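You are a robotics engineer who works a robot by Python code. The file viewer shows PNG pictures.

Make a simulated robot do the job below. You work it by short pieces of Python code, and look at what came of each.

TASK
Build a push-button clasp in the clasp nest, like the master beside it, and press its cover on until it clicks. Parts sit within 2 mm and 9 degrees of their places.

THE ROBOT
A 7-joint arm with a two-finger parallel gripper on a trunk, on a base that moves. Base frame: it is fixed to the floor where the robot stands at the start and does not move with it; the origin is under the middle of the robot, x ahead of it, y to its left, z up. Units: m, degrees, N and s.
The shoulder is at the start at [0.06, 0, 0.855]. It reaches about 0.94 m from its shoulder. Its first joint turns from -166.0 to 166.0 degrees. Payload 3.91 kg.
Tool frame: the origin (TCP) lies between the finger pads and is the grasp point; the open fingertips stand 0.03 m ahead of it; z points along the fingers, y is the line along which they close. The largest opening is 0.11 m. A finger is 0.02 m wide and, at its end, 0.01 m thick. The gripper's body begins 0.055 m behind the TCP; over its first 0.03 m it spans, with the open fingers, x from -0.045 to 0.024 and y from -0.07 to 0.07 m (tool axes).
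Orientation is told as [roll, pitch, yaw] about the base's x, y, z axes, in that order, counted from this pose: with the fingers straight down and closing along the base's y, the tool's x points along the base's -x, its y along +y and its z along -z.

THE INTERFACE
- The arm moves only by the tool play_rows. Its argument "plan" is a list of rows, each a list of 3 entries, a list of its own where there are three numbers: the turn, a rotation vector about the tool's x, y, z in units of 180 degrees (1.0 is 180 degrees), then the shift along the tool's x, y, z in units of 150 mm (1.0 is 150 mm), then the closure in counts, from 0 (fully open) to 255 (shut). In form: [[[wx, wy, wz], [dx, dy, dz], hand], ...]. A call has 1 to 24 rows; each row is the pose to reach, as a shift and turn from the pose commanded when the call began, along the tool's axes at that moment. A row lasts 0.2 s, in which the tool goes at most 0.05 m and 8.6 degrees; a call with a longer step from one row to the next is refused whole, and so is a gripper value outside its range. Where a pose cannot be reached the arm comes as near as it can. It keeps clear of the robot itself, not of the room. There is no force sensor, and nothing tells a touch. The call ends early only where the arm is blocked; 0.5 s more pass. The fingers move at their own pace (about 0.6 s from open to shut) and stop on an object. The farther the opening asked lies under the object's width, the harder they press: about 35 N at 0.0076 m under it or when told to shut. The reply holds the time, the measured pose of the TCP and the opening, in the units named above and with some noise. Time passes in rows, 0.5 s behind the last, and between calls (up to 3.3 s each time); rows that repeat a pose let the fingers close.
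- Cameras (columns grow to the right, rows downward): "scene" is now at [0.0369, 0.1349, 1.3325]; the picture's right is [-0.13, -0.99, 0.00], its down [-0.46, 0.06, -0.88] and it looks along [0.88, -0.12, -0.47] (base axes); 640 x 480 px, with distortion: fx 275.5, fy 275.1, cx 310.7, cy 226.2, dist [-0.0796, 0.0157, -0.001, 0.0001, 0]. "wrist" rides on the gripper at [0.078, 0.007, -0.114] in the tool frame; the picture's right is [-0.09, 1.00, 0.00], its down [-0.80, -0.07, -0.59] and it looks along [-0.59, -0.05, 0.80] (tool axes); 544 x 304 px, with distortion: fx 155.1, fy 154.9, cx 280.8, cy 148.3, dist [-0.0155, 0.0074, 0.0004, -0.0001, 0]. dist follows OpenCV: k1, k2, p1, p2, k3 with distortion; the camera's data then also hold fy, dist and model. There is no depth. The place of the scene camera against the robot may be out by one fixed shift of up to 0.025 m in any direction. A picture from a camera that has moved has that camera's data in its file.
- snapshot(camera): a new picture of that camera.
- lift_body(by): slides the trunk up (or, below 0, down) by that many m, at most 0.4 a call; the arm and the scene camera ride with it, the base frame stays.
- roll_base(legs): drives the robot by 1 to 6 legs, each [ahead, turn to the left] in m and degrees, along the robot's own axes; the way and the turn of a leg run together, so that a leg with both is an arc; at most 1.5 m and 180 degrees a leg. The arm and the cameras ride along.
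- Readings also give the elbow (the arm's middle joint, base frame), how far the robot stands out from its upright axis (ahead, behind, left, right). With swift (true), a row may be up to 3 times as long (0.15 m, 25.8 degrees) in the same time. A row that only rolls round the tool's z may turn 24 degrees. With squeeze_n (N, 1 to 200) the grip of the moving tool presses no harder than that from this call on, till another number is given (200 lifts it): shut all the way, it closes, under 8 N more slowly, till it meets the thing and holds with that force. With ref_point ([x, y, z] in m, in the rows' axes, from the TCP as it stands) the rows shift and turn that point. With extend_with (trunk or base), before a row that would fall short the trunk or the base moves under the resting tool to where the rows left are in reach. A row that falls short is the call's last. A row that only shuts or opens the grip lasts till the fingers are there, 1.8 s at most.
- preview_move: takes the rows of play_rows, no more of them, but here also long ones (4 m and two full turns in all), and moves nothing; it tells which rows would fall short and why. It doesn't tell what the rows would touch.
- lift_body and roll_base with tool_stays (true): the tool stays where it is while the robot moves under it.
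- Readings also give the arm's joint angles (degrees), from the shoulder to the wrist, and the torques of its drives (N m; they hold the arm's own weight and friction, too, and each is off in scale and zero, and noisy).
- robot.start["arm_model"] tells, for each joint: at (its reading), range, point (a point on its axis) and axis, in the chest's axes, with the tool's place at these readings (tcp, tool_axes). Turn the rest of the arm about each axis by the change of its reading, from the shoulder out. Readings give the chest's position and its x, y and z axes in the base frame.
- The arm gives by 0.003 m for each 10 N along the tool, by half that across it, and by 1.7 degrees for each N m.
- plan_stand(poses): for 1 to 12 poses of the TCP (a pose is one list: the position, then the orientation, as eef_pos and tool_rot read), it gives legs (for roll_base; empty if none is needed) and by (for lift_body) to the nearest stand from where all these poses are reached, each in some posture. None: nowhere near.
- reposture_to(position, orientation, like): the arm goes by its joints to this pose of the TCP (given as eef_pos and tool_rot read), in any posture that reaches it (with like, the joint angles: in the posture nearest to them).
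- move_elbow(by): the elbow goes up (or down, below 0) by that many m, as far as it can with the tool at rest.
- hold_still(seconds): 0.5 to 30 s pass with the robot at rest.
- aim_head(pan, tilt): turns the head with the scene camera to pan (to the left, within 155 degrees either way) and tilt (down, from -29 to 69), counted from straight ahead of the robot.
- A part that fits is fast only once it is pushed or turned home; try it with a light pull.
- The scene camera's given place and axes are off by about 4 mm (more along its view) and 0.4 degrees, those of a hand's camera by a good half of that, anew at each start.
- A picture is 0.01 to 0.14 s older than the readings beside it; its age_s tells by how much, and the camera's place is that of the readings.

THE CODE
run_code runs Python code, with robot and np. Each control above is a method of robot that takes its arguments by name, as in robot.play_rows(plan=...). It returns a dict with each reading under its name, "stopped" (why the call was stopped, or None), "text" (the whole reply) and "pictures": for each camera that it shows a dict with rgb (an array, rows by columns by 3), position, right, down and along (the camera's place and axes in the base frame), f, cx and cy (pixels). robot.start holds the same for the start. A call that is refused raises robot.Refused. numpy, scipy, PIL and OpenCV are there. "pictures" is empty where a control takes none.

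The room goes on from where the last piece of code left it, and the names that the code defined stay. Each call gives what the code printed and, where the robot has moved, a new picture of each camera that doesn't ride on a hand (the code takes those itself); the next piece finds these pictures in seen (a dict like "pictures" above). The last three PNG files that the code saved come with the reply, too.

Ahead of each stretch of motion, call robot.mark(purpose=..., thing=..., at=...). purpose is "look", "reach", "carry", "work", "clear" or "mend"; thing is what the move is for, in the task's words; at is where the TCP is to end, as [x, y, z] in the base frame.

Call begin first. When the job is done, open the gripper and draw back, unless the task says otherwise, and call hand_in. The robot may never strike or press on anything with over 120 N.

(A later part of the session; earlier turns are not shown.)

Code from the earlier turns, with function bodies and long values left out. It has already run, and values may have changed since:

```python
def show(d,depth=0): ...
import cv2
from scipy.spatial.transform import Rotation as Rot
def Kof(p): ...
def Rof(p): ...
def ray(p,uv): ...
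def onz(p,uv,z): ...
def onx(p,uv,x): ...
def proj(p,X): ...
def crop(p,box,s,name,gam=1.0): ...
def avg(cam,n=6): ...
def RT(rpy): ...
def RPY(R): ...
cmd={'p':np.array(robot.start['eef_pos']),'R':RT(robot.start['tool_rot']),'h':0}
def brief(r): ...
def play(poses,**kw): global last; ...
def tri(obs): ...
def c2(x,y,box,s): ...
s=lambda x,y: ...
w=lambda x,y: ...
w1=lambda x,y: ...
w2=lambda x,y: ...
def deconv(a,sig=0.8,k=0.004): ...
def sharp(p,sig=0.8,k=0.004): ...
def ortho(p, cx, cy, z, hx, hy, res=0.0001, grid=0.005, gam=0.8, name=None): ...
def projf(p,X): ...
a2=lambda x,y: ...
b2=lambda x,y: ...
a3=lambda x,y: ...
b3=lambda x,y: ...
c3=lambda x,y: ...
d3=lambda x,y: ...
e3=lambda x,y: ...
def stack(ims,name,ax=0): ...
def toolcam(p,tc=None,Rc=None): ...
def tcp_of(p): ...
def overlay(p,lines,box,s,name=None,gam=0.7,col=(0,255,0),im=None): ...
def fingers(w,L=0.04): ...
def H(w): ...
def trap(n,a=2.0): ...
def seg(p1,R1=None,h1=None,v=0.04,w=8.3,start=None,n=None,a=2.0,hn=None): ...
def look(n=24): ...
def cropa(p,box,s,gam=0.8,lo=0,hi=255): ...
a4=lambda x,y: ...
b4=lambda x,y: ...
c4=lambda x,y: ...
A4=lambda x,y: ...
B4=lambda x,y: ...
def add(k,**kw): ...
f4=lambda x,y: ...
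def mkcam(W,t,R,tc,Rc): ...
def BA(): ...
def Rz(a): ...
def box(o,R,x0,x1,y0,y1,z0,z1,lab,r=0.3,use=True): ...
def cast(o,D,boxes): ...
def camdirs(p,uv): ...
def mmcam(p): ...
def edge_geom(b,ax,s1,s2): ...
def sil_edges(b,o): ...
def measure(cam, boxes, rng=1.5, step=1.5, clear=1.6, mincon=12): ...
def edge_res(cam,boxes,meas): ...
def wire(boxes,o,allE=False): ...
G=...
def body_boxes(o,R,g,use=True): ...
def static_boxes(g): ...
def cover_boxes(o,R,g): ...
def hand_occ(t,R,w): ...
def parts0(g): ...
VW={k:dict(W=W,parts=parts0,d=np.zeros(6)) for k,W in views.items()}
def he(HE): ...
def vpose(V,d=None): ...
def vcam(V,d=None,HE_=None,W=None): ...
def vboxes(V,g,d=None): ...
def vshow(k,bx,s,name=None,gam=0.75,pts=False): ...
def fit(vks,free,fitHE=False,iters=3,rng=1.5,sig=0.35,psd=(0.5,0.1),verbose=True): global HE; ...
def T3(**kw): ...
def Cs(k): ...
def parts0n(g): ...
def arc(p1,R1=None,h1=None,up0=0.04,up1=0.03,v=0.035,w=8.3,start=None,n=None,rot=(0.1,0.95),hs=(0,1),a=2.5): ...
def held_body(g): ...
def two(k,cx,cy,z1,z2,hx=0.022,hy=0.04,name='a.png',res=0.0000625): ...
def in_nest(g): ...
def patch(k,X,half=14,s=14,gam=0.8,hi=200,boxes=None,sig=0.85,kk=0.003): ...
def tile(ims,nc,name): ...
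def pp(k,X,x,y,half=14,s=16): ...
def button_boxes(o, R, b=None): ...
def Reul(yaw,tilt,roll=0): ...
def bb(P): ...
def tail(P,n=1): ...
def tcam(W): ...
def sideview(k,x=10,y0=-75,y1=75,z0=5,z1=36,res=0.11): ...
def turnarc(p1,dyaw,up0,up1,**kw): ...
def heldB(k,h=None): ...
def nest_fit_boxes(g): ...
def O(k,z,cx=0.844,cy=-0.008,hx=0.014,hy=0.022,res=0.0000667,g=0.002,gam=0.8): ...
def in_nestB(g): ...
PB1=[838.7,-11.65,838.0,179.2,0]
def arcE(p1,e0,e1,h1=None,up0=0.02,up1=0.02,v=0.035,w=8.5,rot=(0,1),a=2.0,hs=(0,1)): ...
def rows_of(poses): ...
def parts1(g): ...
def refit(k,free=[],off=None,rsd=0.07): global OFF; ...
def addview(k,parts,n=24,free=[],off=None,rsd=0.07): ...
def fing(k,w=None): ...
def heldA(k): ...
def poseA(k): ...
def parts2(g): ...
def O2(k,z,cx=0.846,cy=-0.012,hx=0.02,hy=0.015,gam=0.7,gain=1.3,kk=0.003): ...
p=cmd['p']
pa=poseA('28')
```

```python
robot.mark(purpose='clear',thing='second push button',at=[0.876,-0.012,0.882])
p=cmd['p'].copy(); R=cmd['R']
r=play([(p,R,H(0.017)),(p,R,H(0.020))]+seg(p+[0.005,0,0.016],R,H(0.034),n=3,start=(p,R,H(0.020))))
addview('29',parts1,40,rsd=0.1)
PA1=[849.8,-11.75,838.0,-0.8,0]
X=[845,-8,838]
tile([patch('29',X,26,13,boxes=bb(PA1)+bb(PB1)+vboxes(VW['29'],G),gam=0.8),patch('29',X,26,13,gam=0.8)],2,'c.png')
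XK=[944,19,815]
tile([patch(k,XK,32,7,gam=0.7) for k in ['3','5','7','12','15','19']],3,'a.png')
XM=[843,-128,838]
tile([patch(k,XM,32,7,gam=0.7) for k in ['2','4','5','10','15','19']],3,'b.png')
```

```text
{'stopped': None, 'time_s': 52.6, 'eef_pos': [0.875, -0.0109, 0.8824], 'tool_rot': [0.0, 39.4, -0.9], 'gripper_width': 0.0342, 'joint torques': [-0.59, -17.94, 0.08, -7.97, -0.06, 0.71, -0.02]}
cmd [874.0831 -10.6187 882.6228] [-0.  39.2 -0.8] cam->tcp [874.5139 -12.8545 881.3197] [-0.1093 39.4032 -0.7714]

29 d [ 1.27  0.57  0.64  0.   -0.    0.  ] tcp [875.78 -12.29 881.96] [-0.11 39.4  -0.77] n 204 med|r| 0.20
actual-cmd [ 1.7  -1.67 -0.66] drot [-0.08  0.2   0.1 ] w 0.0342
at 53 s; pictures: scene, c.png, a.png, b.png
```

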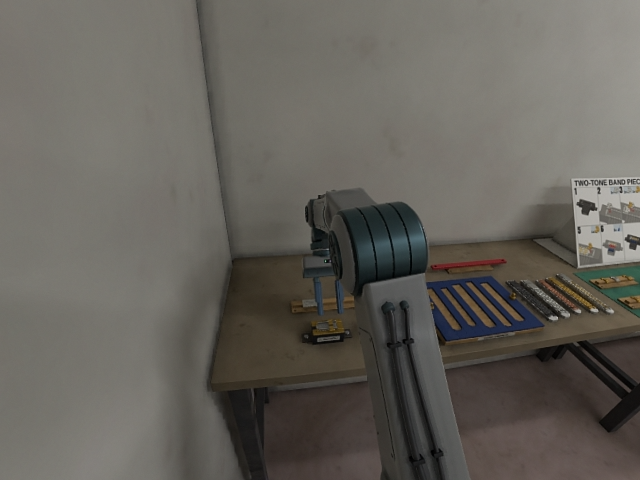

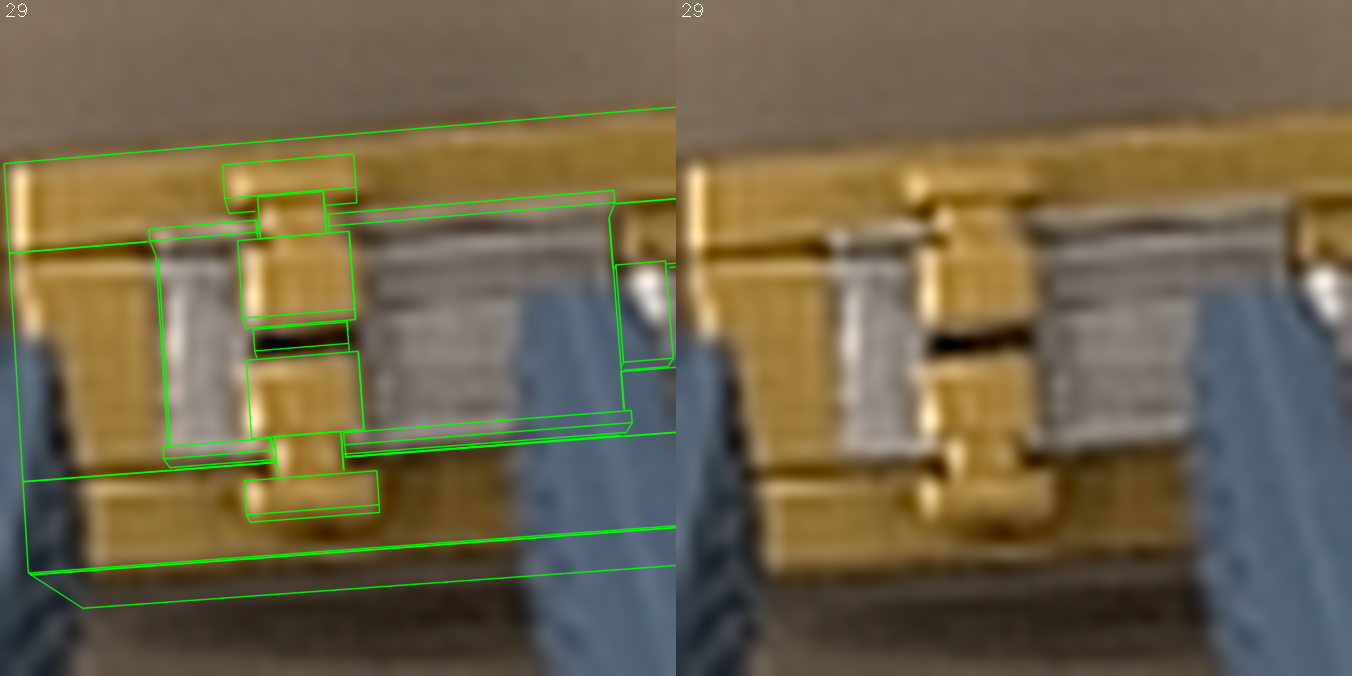

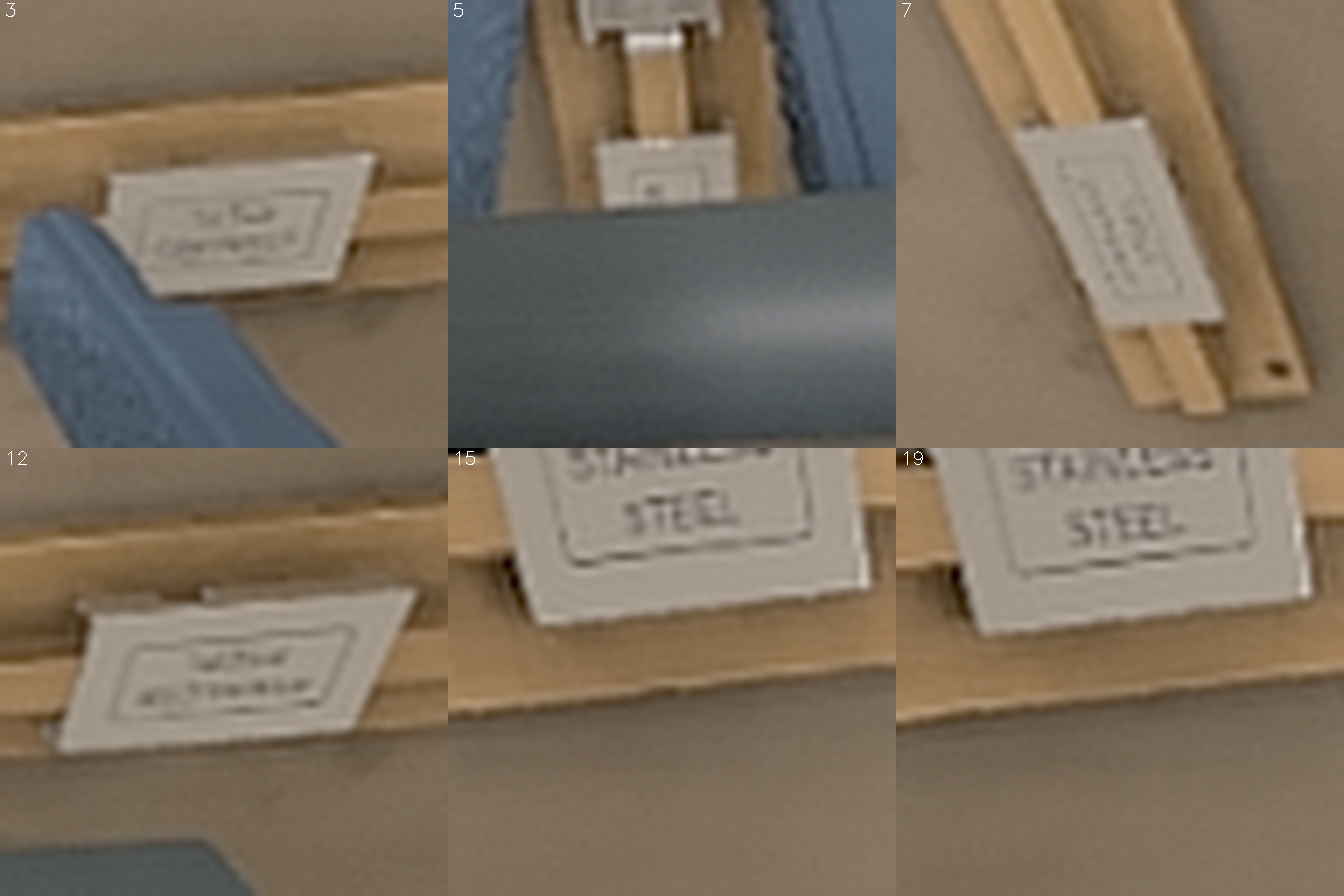

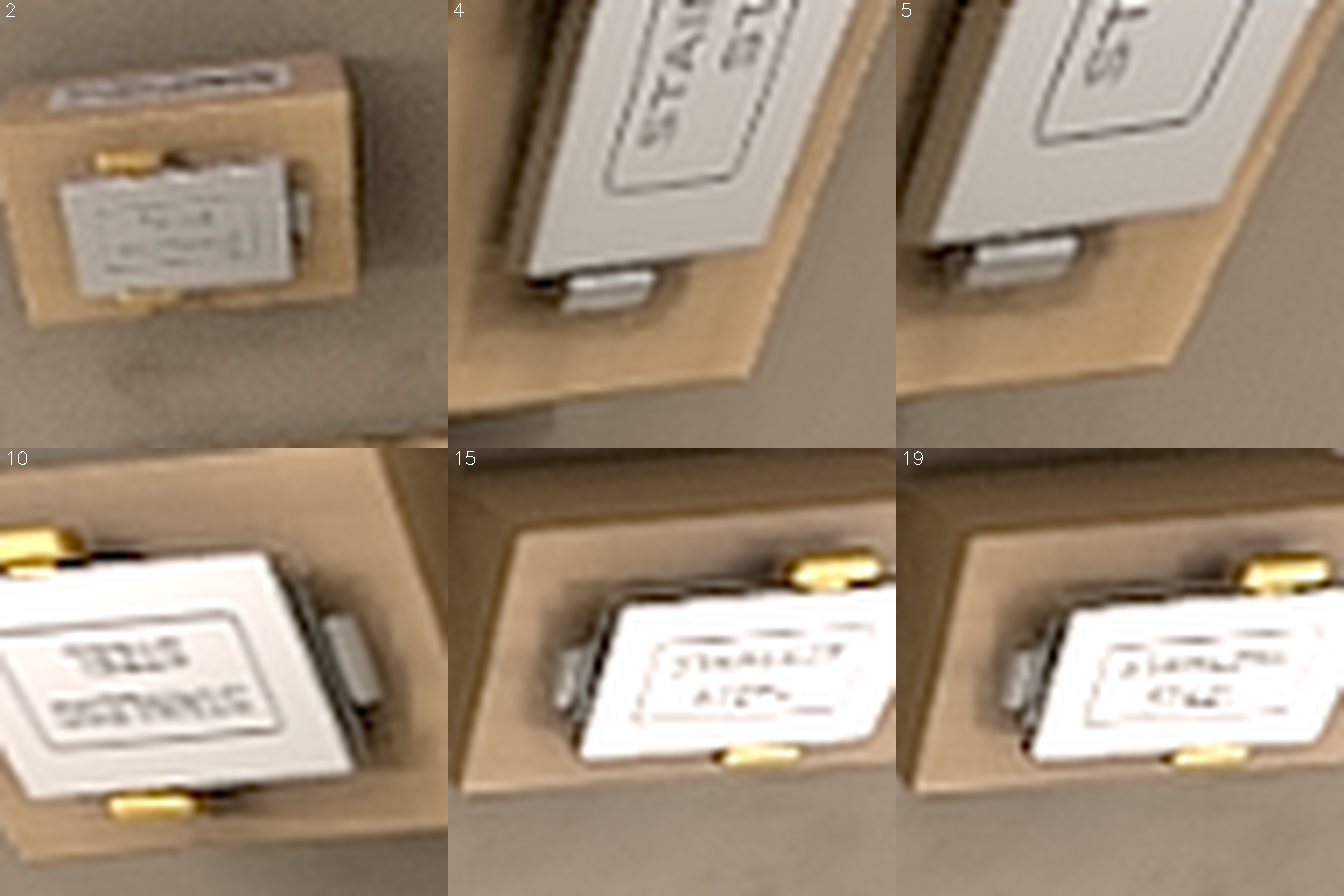

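```python
for k in ['11','13']: VW[k]['d'][1]+=0.6; fit([k],[],False,iters=2,psd=(1.3,.07),verbose=False)
def side(k,o,R,xo,y0=-28,y1=28,z0=-10,z1=5,res=0.042,gam=0.8,hi=150):
    V=VW[k]; c=vcam(V,W=sharp(V['W'],0.85,0.003)); ys=np.arange(y1,y0,-res); zs=np.arange(z1,z0,-res); Z,Y=np.meshgrid(zs,ys,indexing='ij')
    Pp=o+np.stack([np.full_like(Y,xo),Y,Z],-1).reshape(-1,3)@R.T
    uv=projf(c,Pp).reshape(*Y.shape,2).astype(np.float32); im=cv2.remap(c['rgb'].astype(np.float32),uv[...,0],uv[...,1],cv2.INTER_LANCZOS4)
    im=np.ascontiguousarray((np.clip(im/hi,0,1)**gam*255).astype(np.uint8))
    for z in range(int(z0),int(z1),2):
        i=int((z1-z)/res); cv2.putText(im,str(z),(2,i+4),0,0.4,(0,255,255),1)
        for y in range(int(y0),int(y1),2): cv2.circle(im,(int((y1-y)/res),i),1,(0,255,255),-1)
    for y in range(int(y0),int(y1),4): cv2.putText(im,str(y),(int((y1-y)/res)-8,12),0,0.4,(0,255,255),1)
    cv2.putText(im,k,(30,im.shape[0]-8),0,0.6,(255,255,255),1); return im
oK=np.array([G['kx'],G['ky'],G['kz']]); oM=np.array([G['cx'],G['cy'],G['cz']])
stack([side(k,oK,Rz(G['kpsi']),-12) for k in ['12','13','23']],'a.png')
stack([side(k,oM,Rz(G['psi']),12,z0=-12,z1=3) for k in ['5','17','19']],'b.png')
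```

```text
at 53 s; pictures: a.png, b.png
```

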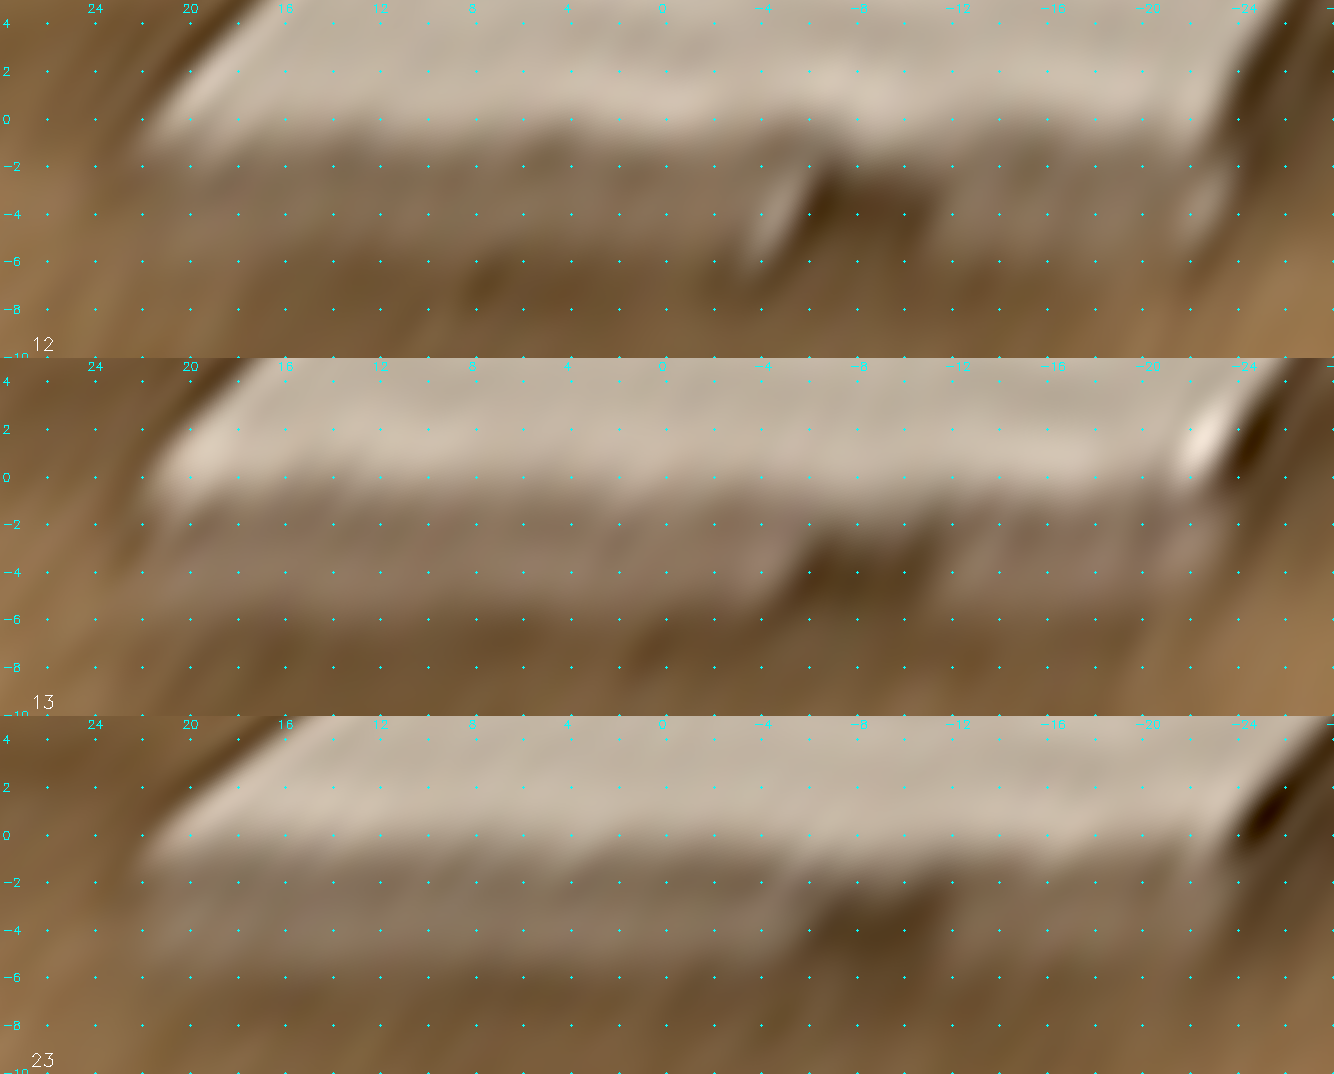

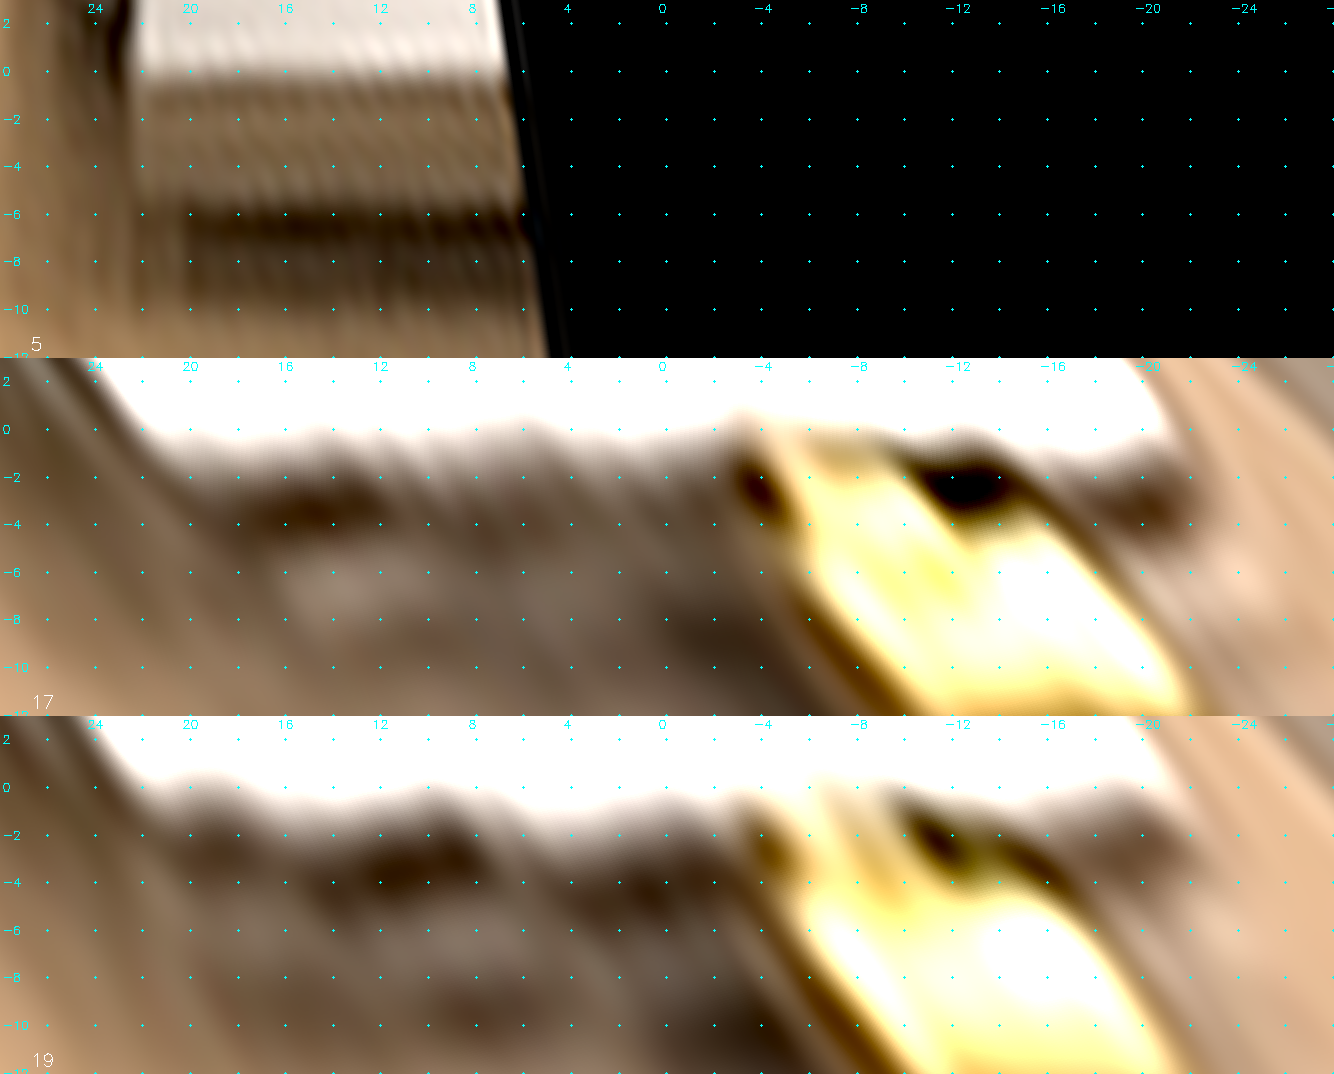

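```python
def cover_boxes(o,R,g):
    hx,hy=g['chx'],g['chy']; B=[box(o,R,-hx,hx,-hy,hy,-1.2,0,'steel',0.3,'top')]
    for s_ in(-1,1): B+=[box(o,R,s_*(hx-0.9),s_*hx,-hy,-11.3,-5.5,-1.2,'skirt',0.25,False),box(o,R,s_*(hx-0.9),s_*hx,-4.7,hy,-5.5,-1.2,'skirt',0.25,False)]
    return B
def nest_parts(g): return body_boxes(np.array([g['ix'],g['iy'],g['nz']]),Rz(g['ipsi']),g,False)+[box(np.zeros(3),np.eye(3),826,862,-19,-4,833,838.3,'occ',0,False)]
def parts3(g): return nest_parts(g)+cover_boxes(np.array([g['kx'],g['ky'],g['kz']]),Rz(g['kpsi']),g)
robot.mark(purpose='reach',thing='cover',at=[0.9441,0.0295,0.8418])
P=arcE([0.9420,0.0300,0.8445],[0,39.2,-0.8],[0,0,89.2],H(0.038),[0.012,0.004,0.012],0.06,v=0.025,rot=(0,0.8),a=2.5)
print(len(P)); print(np.round([p[0]*1000+p[1]@[0,0,30] for p in P],0))
print(robot.preview_move(plan=rows_of(P))['text'])
r=play(P)
OFF=np.array([2.2,-0.5,-1.8]); addview('30',parts3,32,rsd=0.1)
tile([patch('30',oK,34,10,boxes=vboxes(VW['30'],G)),patch('30',oK,34,10)],2,'c.png')
```

```text
17
[[856. -11. 860.]
 [859. -11. 860.]
 [864. -12. 862.]
 [871. -11. 863.]
 [879.  -9. 863.]
 [887.  -6. 864.]
 [896.  -2. 863.]
 [904.   3. 862.]
 [912.   7. 860.]
 [920.  12. 858.]
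 [927.  17. 854.]
 [932.  22. 848.]
 [937.  27. 842.]
 [940.  29. 833.]
 [942.  30. 824.]
 [942.  30. 817.]
 [942.  30. 814.]]
every row is in reach
{'stopped': None, 'time_s': 56.3, 'eef_pos': [0.9412, 0.0297, 0.8431], 'tool_rot': [-0.1, 0.0, 89.1], 'gripper_width': 0.037, 'joint torques': [-0.17, -15.97, 1.21, -8.82, -0.14, -0.09, -0.04]}
cmd [942.   30.  844.5] [ 0.   0.  89.2] cam->tcp [941.8821  27.8465 844.0838] [ 0.0448 -0.1361 89.0697]

30 d [ 0.53  0.64 -0.8  -0.03  0.02 -0.05] tcp [942.42  28.49 843.28] [ 0.06 -0.11 89.02] n 364 med|r| 0.11
actual-cmd [ 0.42 -1.51 -1.22] drot [ 0.11  0.06 -0.18] w 0.037
at 56 s; pictures: scene, c.png
```

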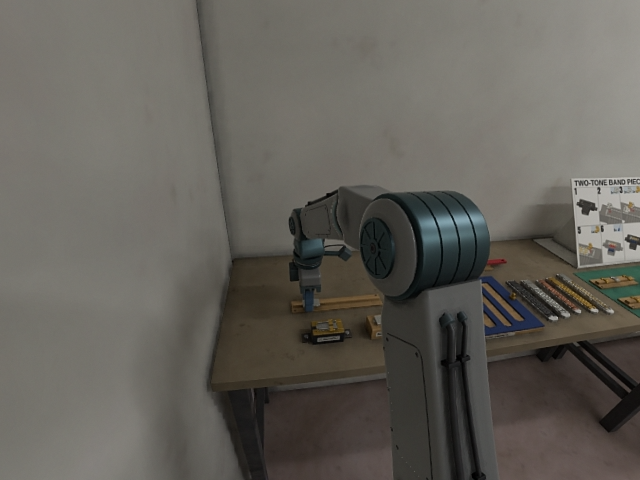

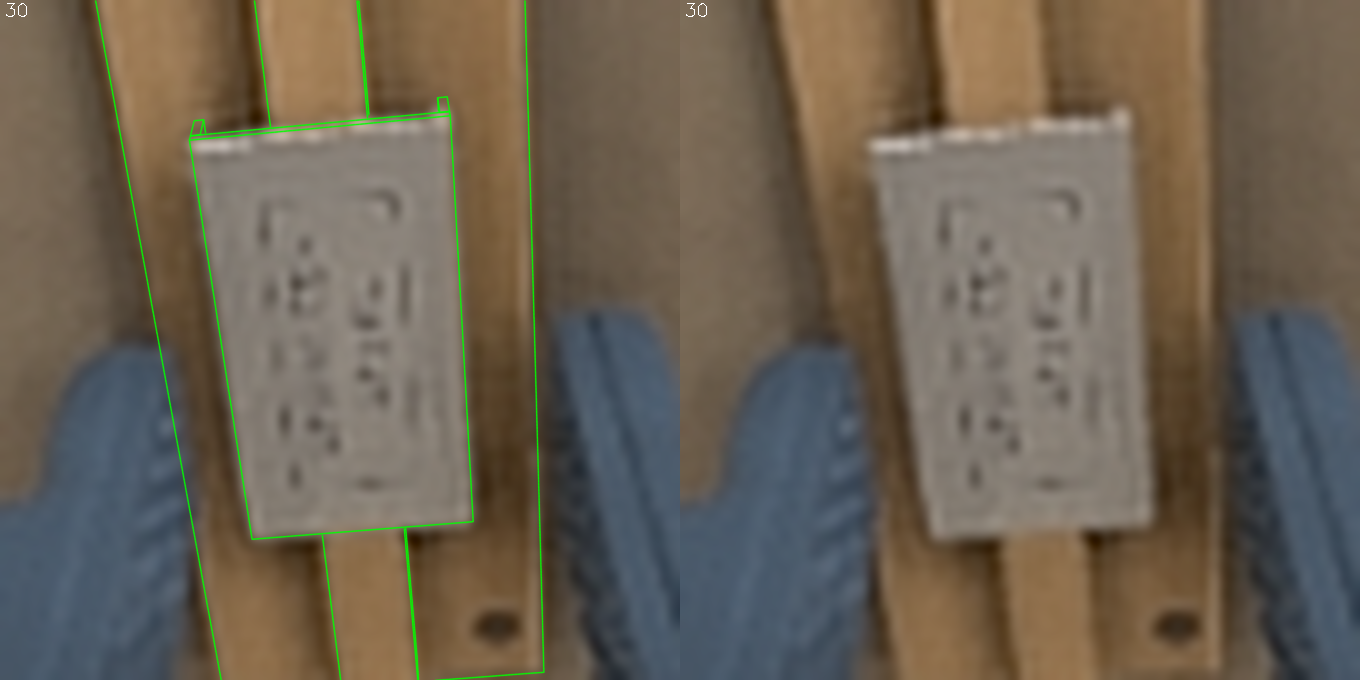

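```python
p=cmd['p']+[0.0013,0.0005,-0.0015]; R=RT([0,0,89.3])
r=play([(p,R,H(0.033)),(p,R,H(0.029)),(p,R,255)],squeeze_n=16)
addview('31',parts3,32,free=['kx','ky','kpsi'],rsd=0.1)
tile([patch('31',oK,34,10,boxes=vboxes(VW['31'],G)),patch('31',oK,34,10)],2,'c.png')
```

```text
{'stopped': None, 'time_s': 57.8, 'eef_pos': [0.9432, 0.0287, 0.8404], 'tool_rot': [0.1, -0.1, 89.3], 'gripper_width': 0.0234, 'joint torques': [-0.66, -16.34, 1.48, -8.68, -0.1, -0.09, -0.01]}
cmd [943.3  30.5 843. ] [ 0.   0.  89.3] cam->tcp [943.3765  28.1157 840.4516] [ 0.1338 -0.0462 89.384 ]
kx=943.73(0.35), ky=19.33(0.28), kpsi=-1.12(1.28)
31 d [ 0.52 -0.32  1.03  0.01 -0.   -0.02] tcp [943.9   27.79 841.48] [ 0.13 -0.06 89.36] n 353 med|r| 0.10
actual-cmd [ 0.6  -2.71 -1.52] drot [0.06 0.13 0.06] w 0.0234
at 58 s; pictures: scene, c.png
```

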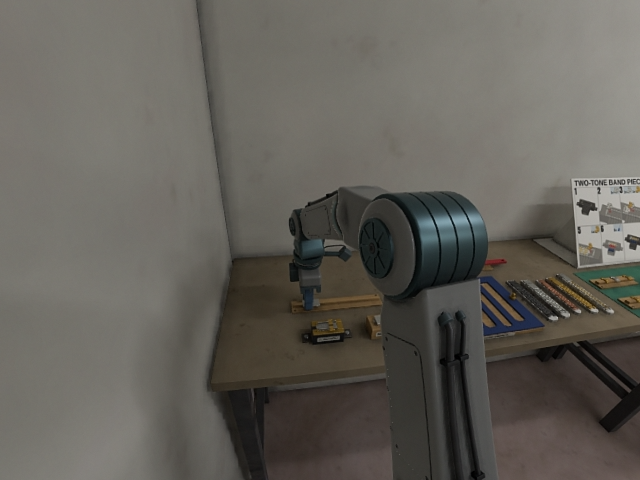

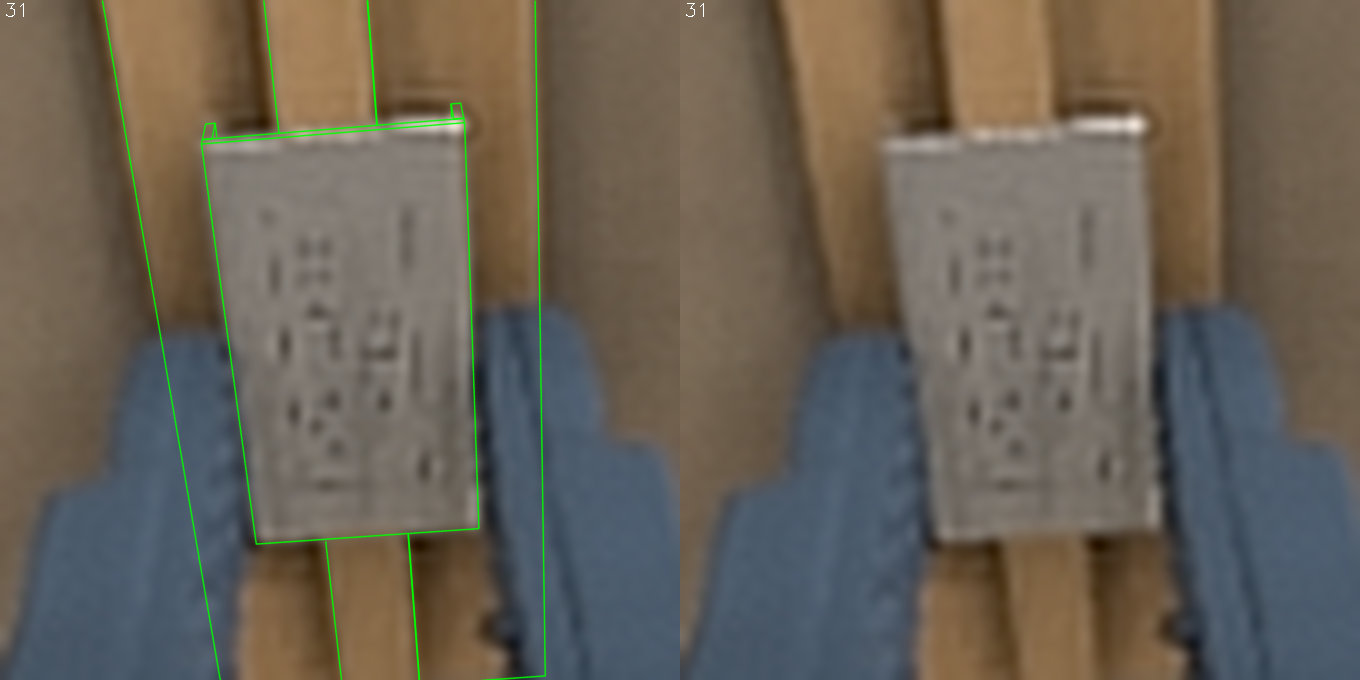

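```python
t,R=vpose(VW['31']); h=R.T@(np.array([G['kx'],G['ky'],G['kz']])-t); print(h)
G.update(hx=h[0],hy=h[1],hz=h[2],hpsi=0.0,hpit=0.0)
def held_cover_pose(g):
    t,R=g['_t'],g['_R']; return t+R@np.array([g['hx'],g['hy'],g['hz']]),R@RT([0,0,90]).T@Rot.from_euler('ZX',[g['hpsi'],g['hpit']],degrees=True).as_matrix()
def parts4(g): return nest_parts(g)+cover_boxes(*held_cover_pose(g),g)
robot.mark(purpose='carry',thing='cover onto the clasp body',at=[0.8445,0.0048,0.868])
P=arc([0.8435,0.0058,0.8752],RT([0,0,89.3]),None,0.055,0.025,v=0.022,a=3)
print(np.round([p[0]*1000 for p in P],1))
r=play(P)
OFF=np.array([1,-1,-1.7]); addview('32',parts4,40,free=['hx','hy','hpsi'],rsd=0.1)
def coverpose(k):
    t,R=vpose(VW[k]); o,Rk=held_cover_pose(dict(G,_t=t,_R=R)); return np.round(o,2),np.round(Rot.from_matrix(Rk).as_euler('ZYX',degrees=True),2)
print(coverpose('32'))
X=[844,-6,842]
tile([patch('32',X,42,8,boxes=vboxes(VW['32'],G)+bb(PA1)+bb(PB1)),patch('32',X,42,8)],2,'c.png')
two('32',0.844,-0.004,0.838,coverpose('32')[0][2]/1000)
```

```text
[ 8.4897  0.0205 26.1755]
[[943.2  30.5 846.4]
 [941.3  30.  855.7]
 [934.1  28.2 868.5]
 [920.2  24.8 879.9]
 [902.7  20.5 887. ]
 [884.1  15.8 890.2]
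 [866.6  11.5 889.9]
 [852.7   8.1 886.2]
 [845.5   6.3 880.9]
 [843.6   5.8 876.7]
 [843.5   5.8 875.2]]
{'stopped': None, 'time_s': 60.4, 'eef_pos': [0.8438, 0.0049, 0.8739], 'tool_rot': [0.1, -0.1, 89.3], 'gripper_width': 0.0234, 'joint torques': [-0.66, -11.07, 1.05, -8.39, -0.1, -0.01, 0.0]}
cmd [843.5   5.8 875.2] [ 0.   0.  89.3] cam->tcp [845.9136   4.13   874.9569] [-0.0686 -0.1119 89.355 ]
hx=8.59(0.24), hy=-0.13(0.66), hpsi=-0.54(1.70)
32 d [-1.22  0.31 -0.29  0.05  0.04  0.01] tcp [844.7    4.44 874.67] [-0.03 -0.16 89.37] n 326 med|r| 0.13
actual-cmd [ 1.2  -1.36 -0.53] drot [ 0.16 -0.03  0.07] w 0.0234
(array([844.74,  -4.07, 848.47]), array([-1.18, -0.03,  0.16]))
at 60 s; pictures: scene, c.png, a.png
```

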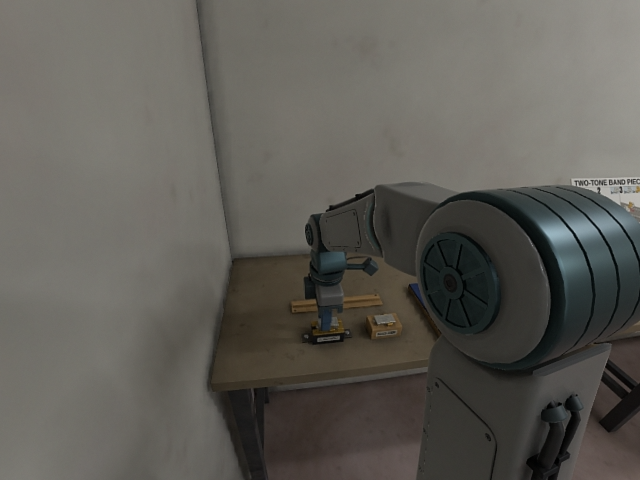

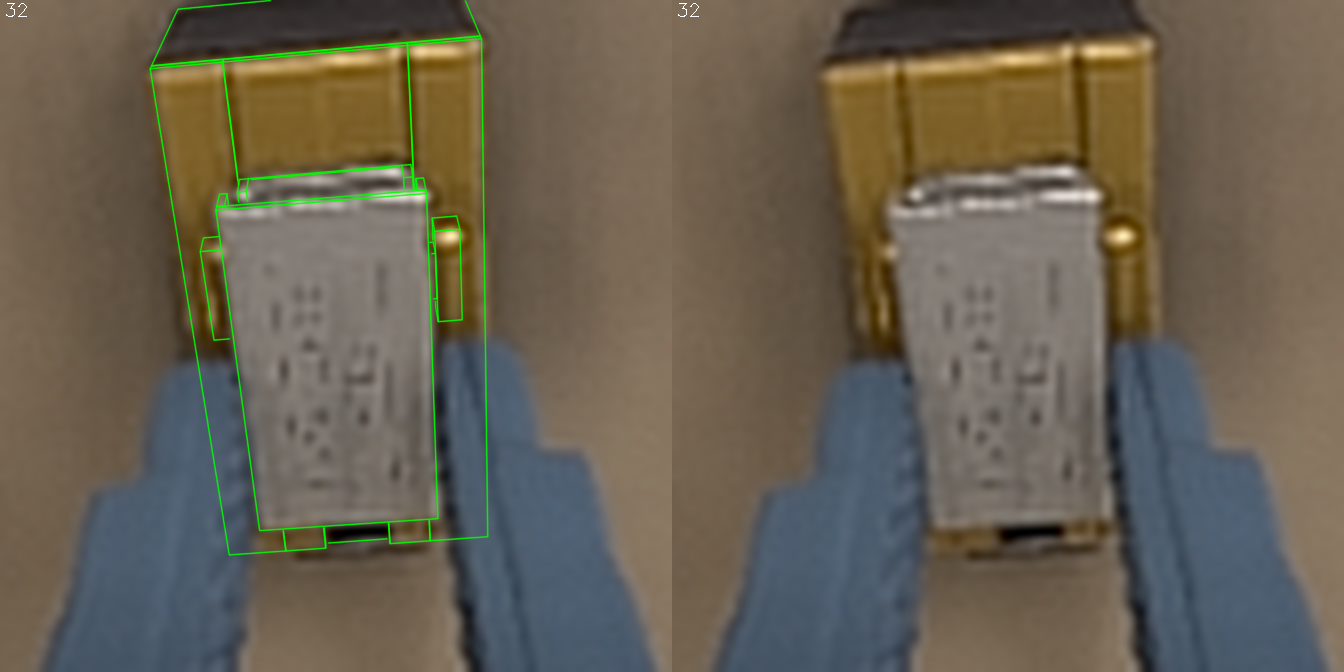

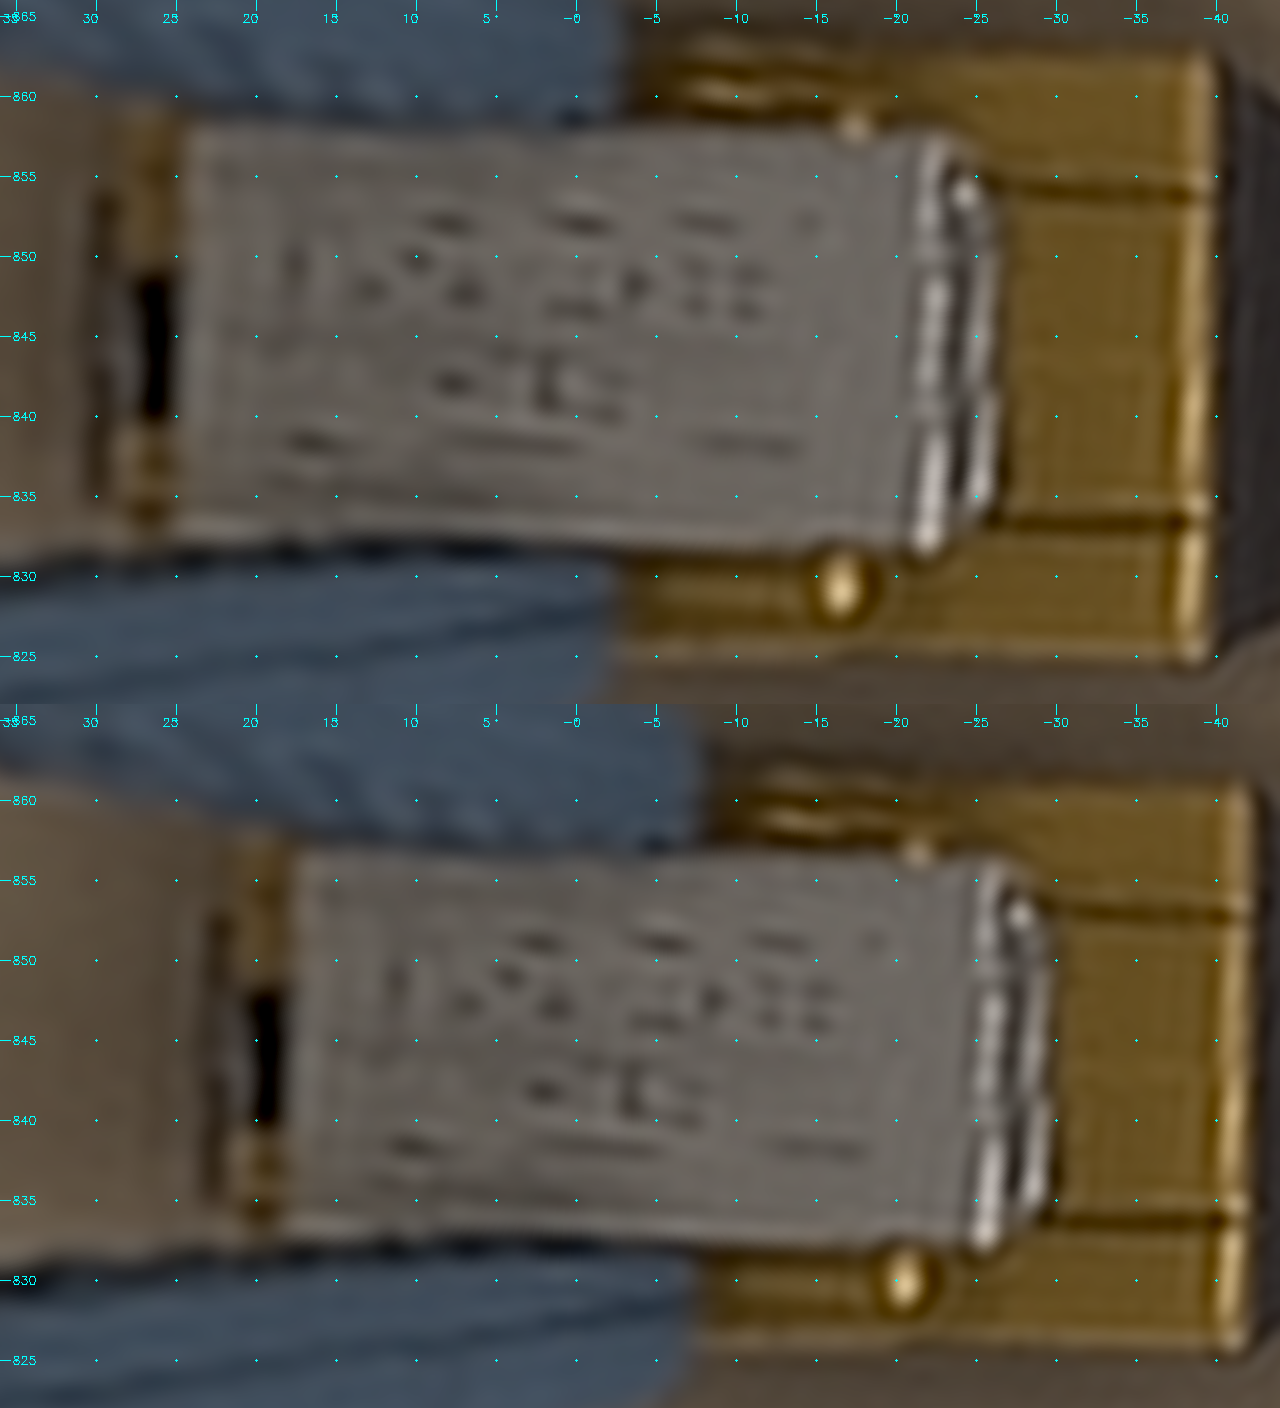

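```python
r=play(seg(cmd['p']+[-0.0001,0.0005,-0.0032],RT([0,0,89.55]),n=2))
addview('33',parts4,40,rsd=0.1)
print(coverpose('33'))
two('33',0.844,-0.004,0.838,coverpose('33')[0][2]/1000)
```

```text
{'stopped': None, 'time_s': 61.1, 'eef_pos': [0.843, 0.006, 0.8709], 'tool_rot': [0.1, 0.0, 89.4], 'gripper_width': 0.0234, 'joint torques': [-0.74, -11.26, 1.02, -8.1, -0.08, -0.15, 0.01]}
cmd [843.4   6.3 872. ] [ 0.    0.   89.55] cam->tcp [843.3644   6.6304 870.4437] [ 0.0571 -0.1121 89.2875]

33 d [ 0.35 -1.07  1.25  0.01  0.02  0.01] tcp [843.72   5.56 871.69] [ 0.07 -0.12 89.3 ] n 328 med|r| 0.10
actual-cmd [ 0.32 -0.74 -0.31] drot [ 0.12  0.07 -0.25] w 0.0234
(array([843.7 ,  -2.98, 845.5 ]), array([-1.25,  0.08,  0.12]))
at 61 s; pictures: scene, a.png
```

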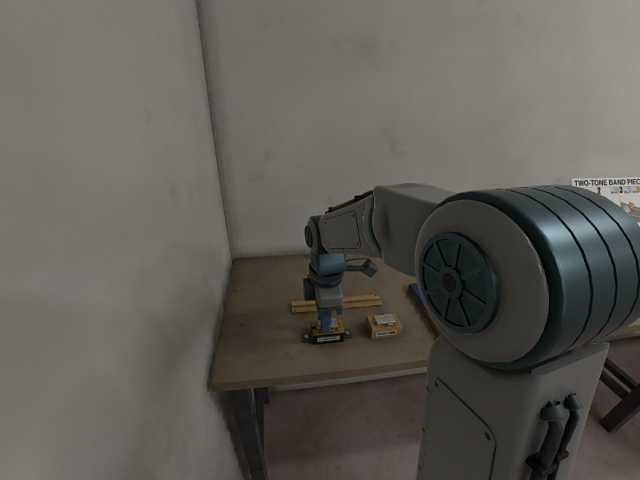

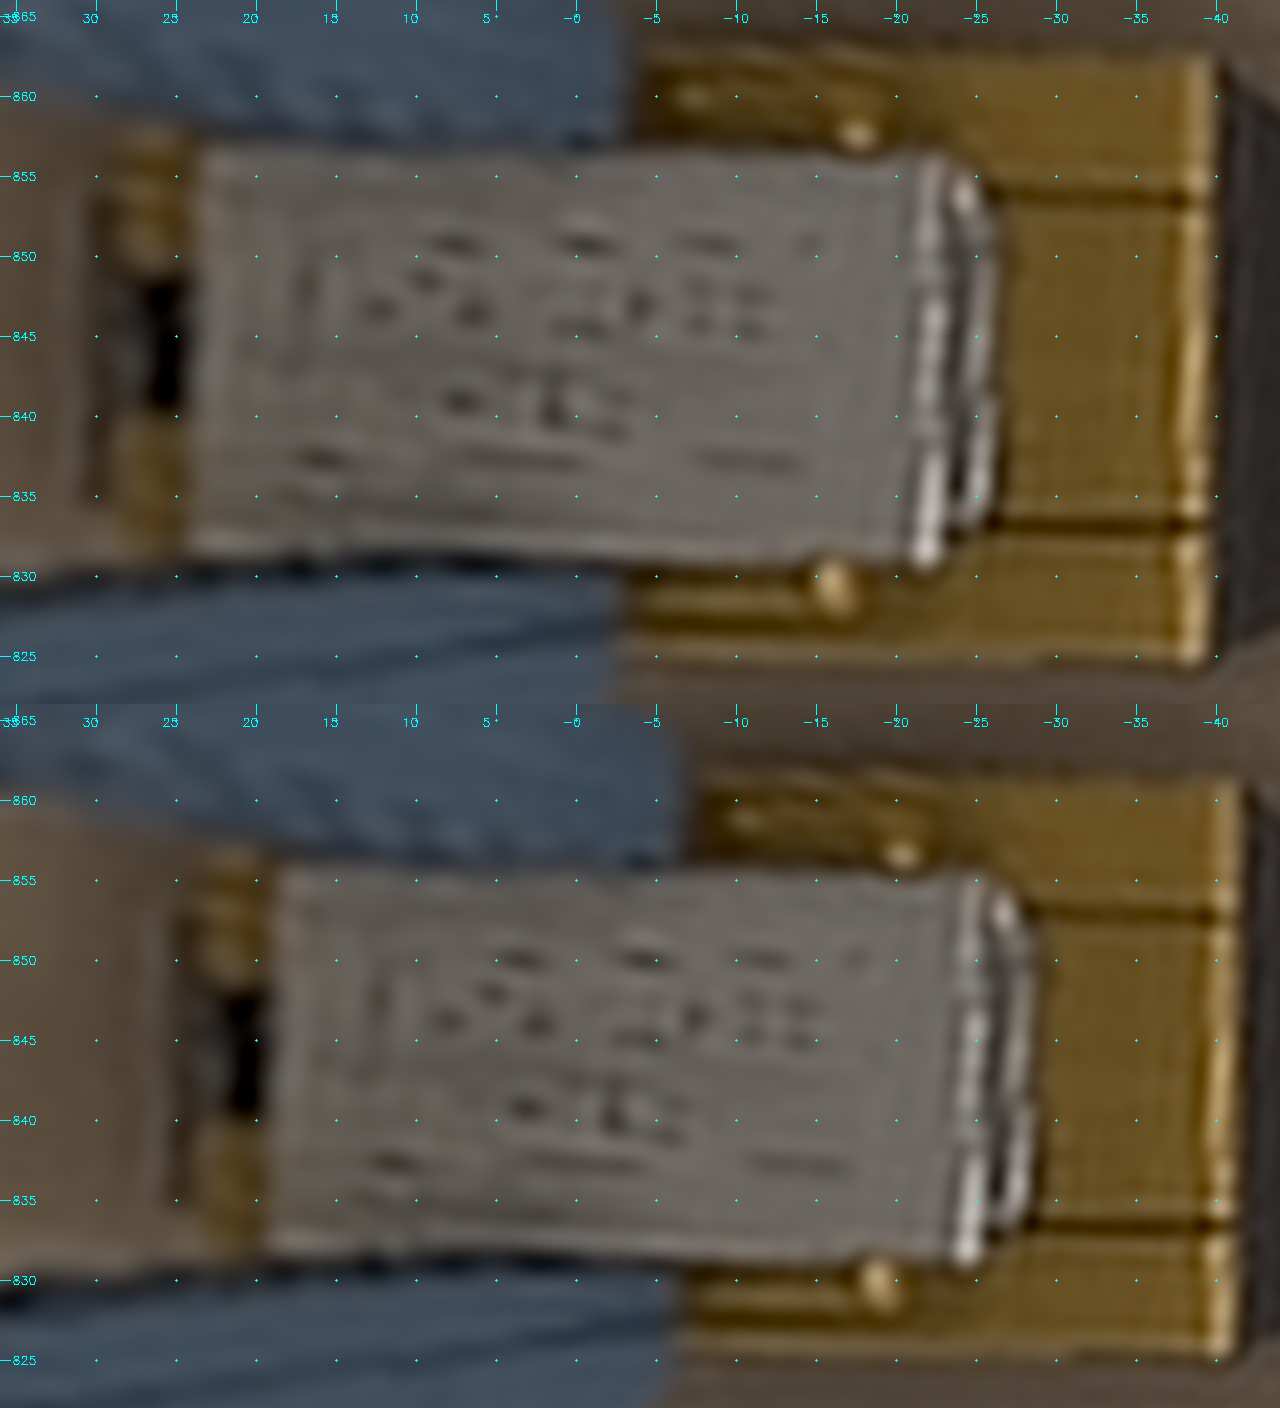

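```python
p=cmd['p']
r=play([(p+[0.00025,-0.00015,-0.0003],RT([0,0,89.65]),255),(p+[0.00025,-0.00015,-0.0008],RT([0,0,89.65]),255)])
addview('34',parts4,40,rsd=0.1)
print(coverpose('34'))
two('34',0.844,-0.004,0.838,coverpose('34')[0][2]/1000)
```

```text
{'stopped': None, 'time_s': 61.8, 'eef_pos': [0.8441, 0.0052, 0.8702], 'tool_rot': [0.1, -0.2, 89.8], 'gripper_width': 0.0234, 'joint torques': [-0.58, -11.8, 1.14, -8.15, -0.11, -0.18, 0.0]}
cmd [843.65   6.15 871.2 ] [ 0.    0.   89.65] cam->tcp [844.394    5.74   869.9041] [ 0.0615 -0.0801 89.9121]

34 d [ 0.53 -0.15  0.52  0.03 -0.02  0.01] tcp [844.93   5.59 870.42] [ 0.04 -0.11 89.92] n 324 med|r| 0.10
actual-cmd [ 1.28 -0.56 -0.78] drot [0.11 0.04 0.27] w 0.0234
(array([845.03,  -2.95, 844.23]), array([-0.62,  0.04,  0.11]))
at 62 s; pictures: scene, a.png
```

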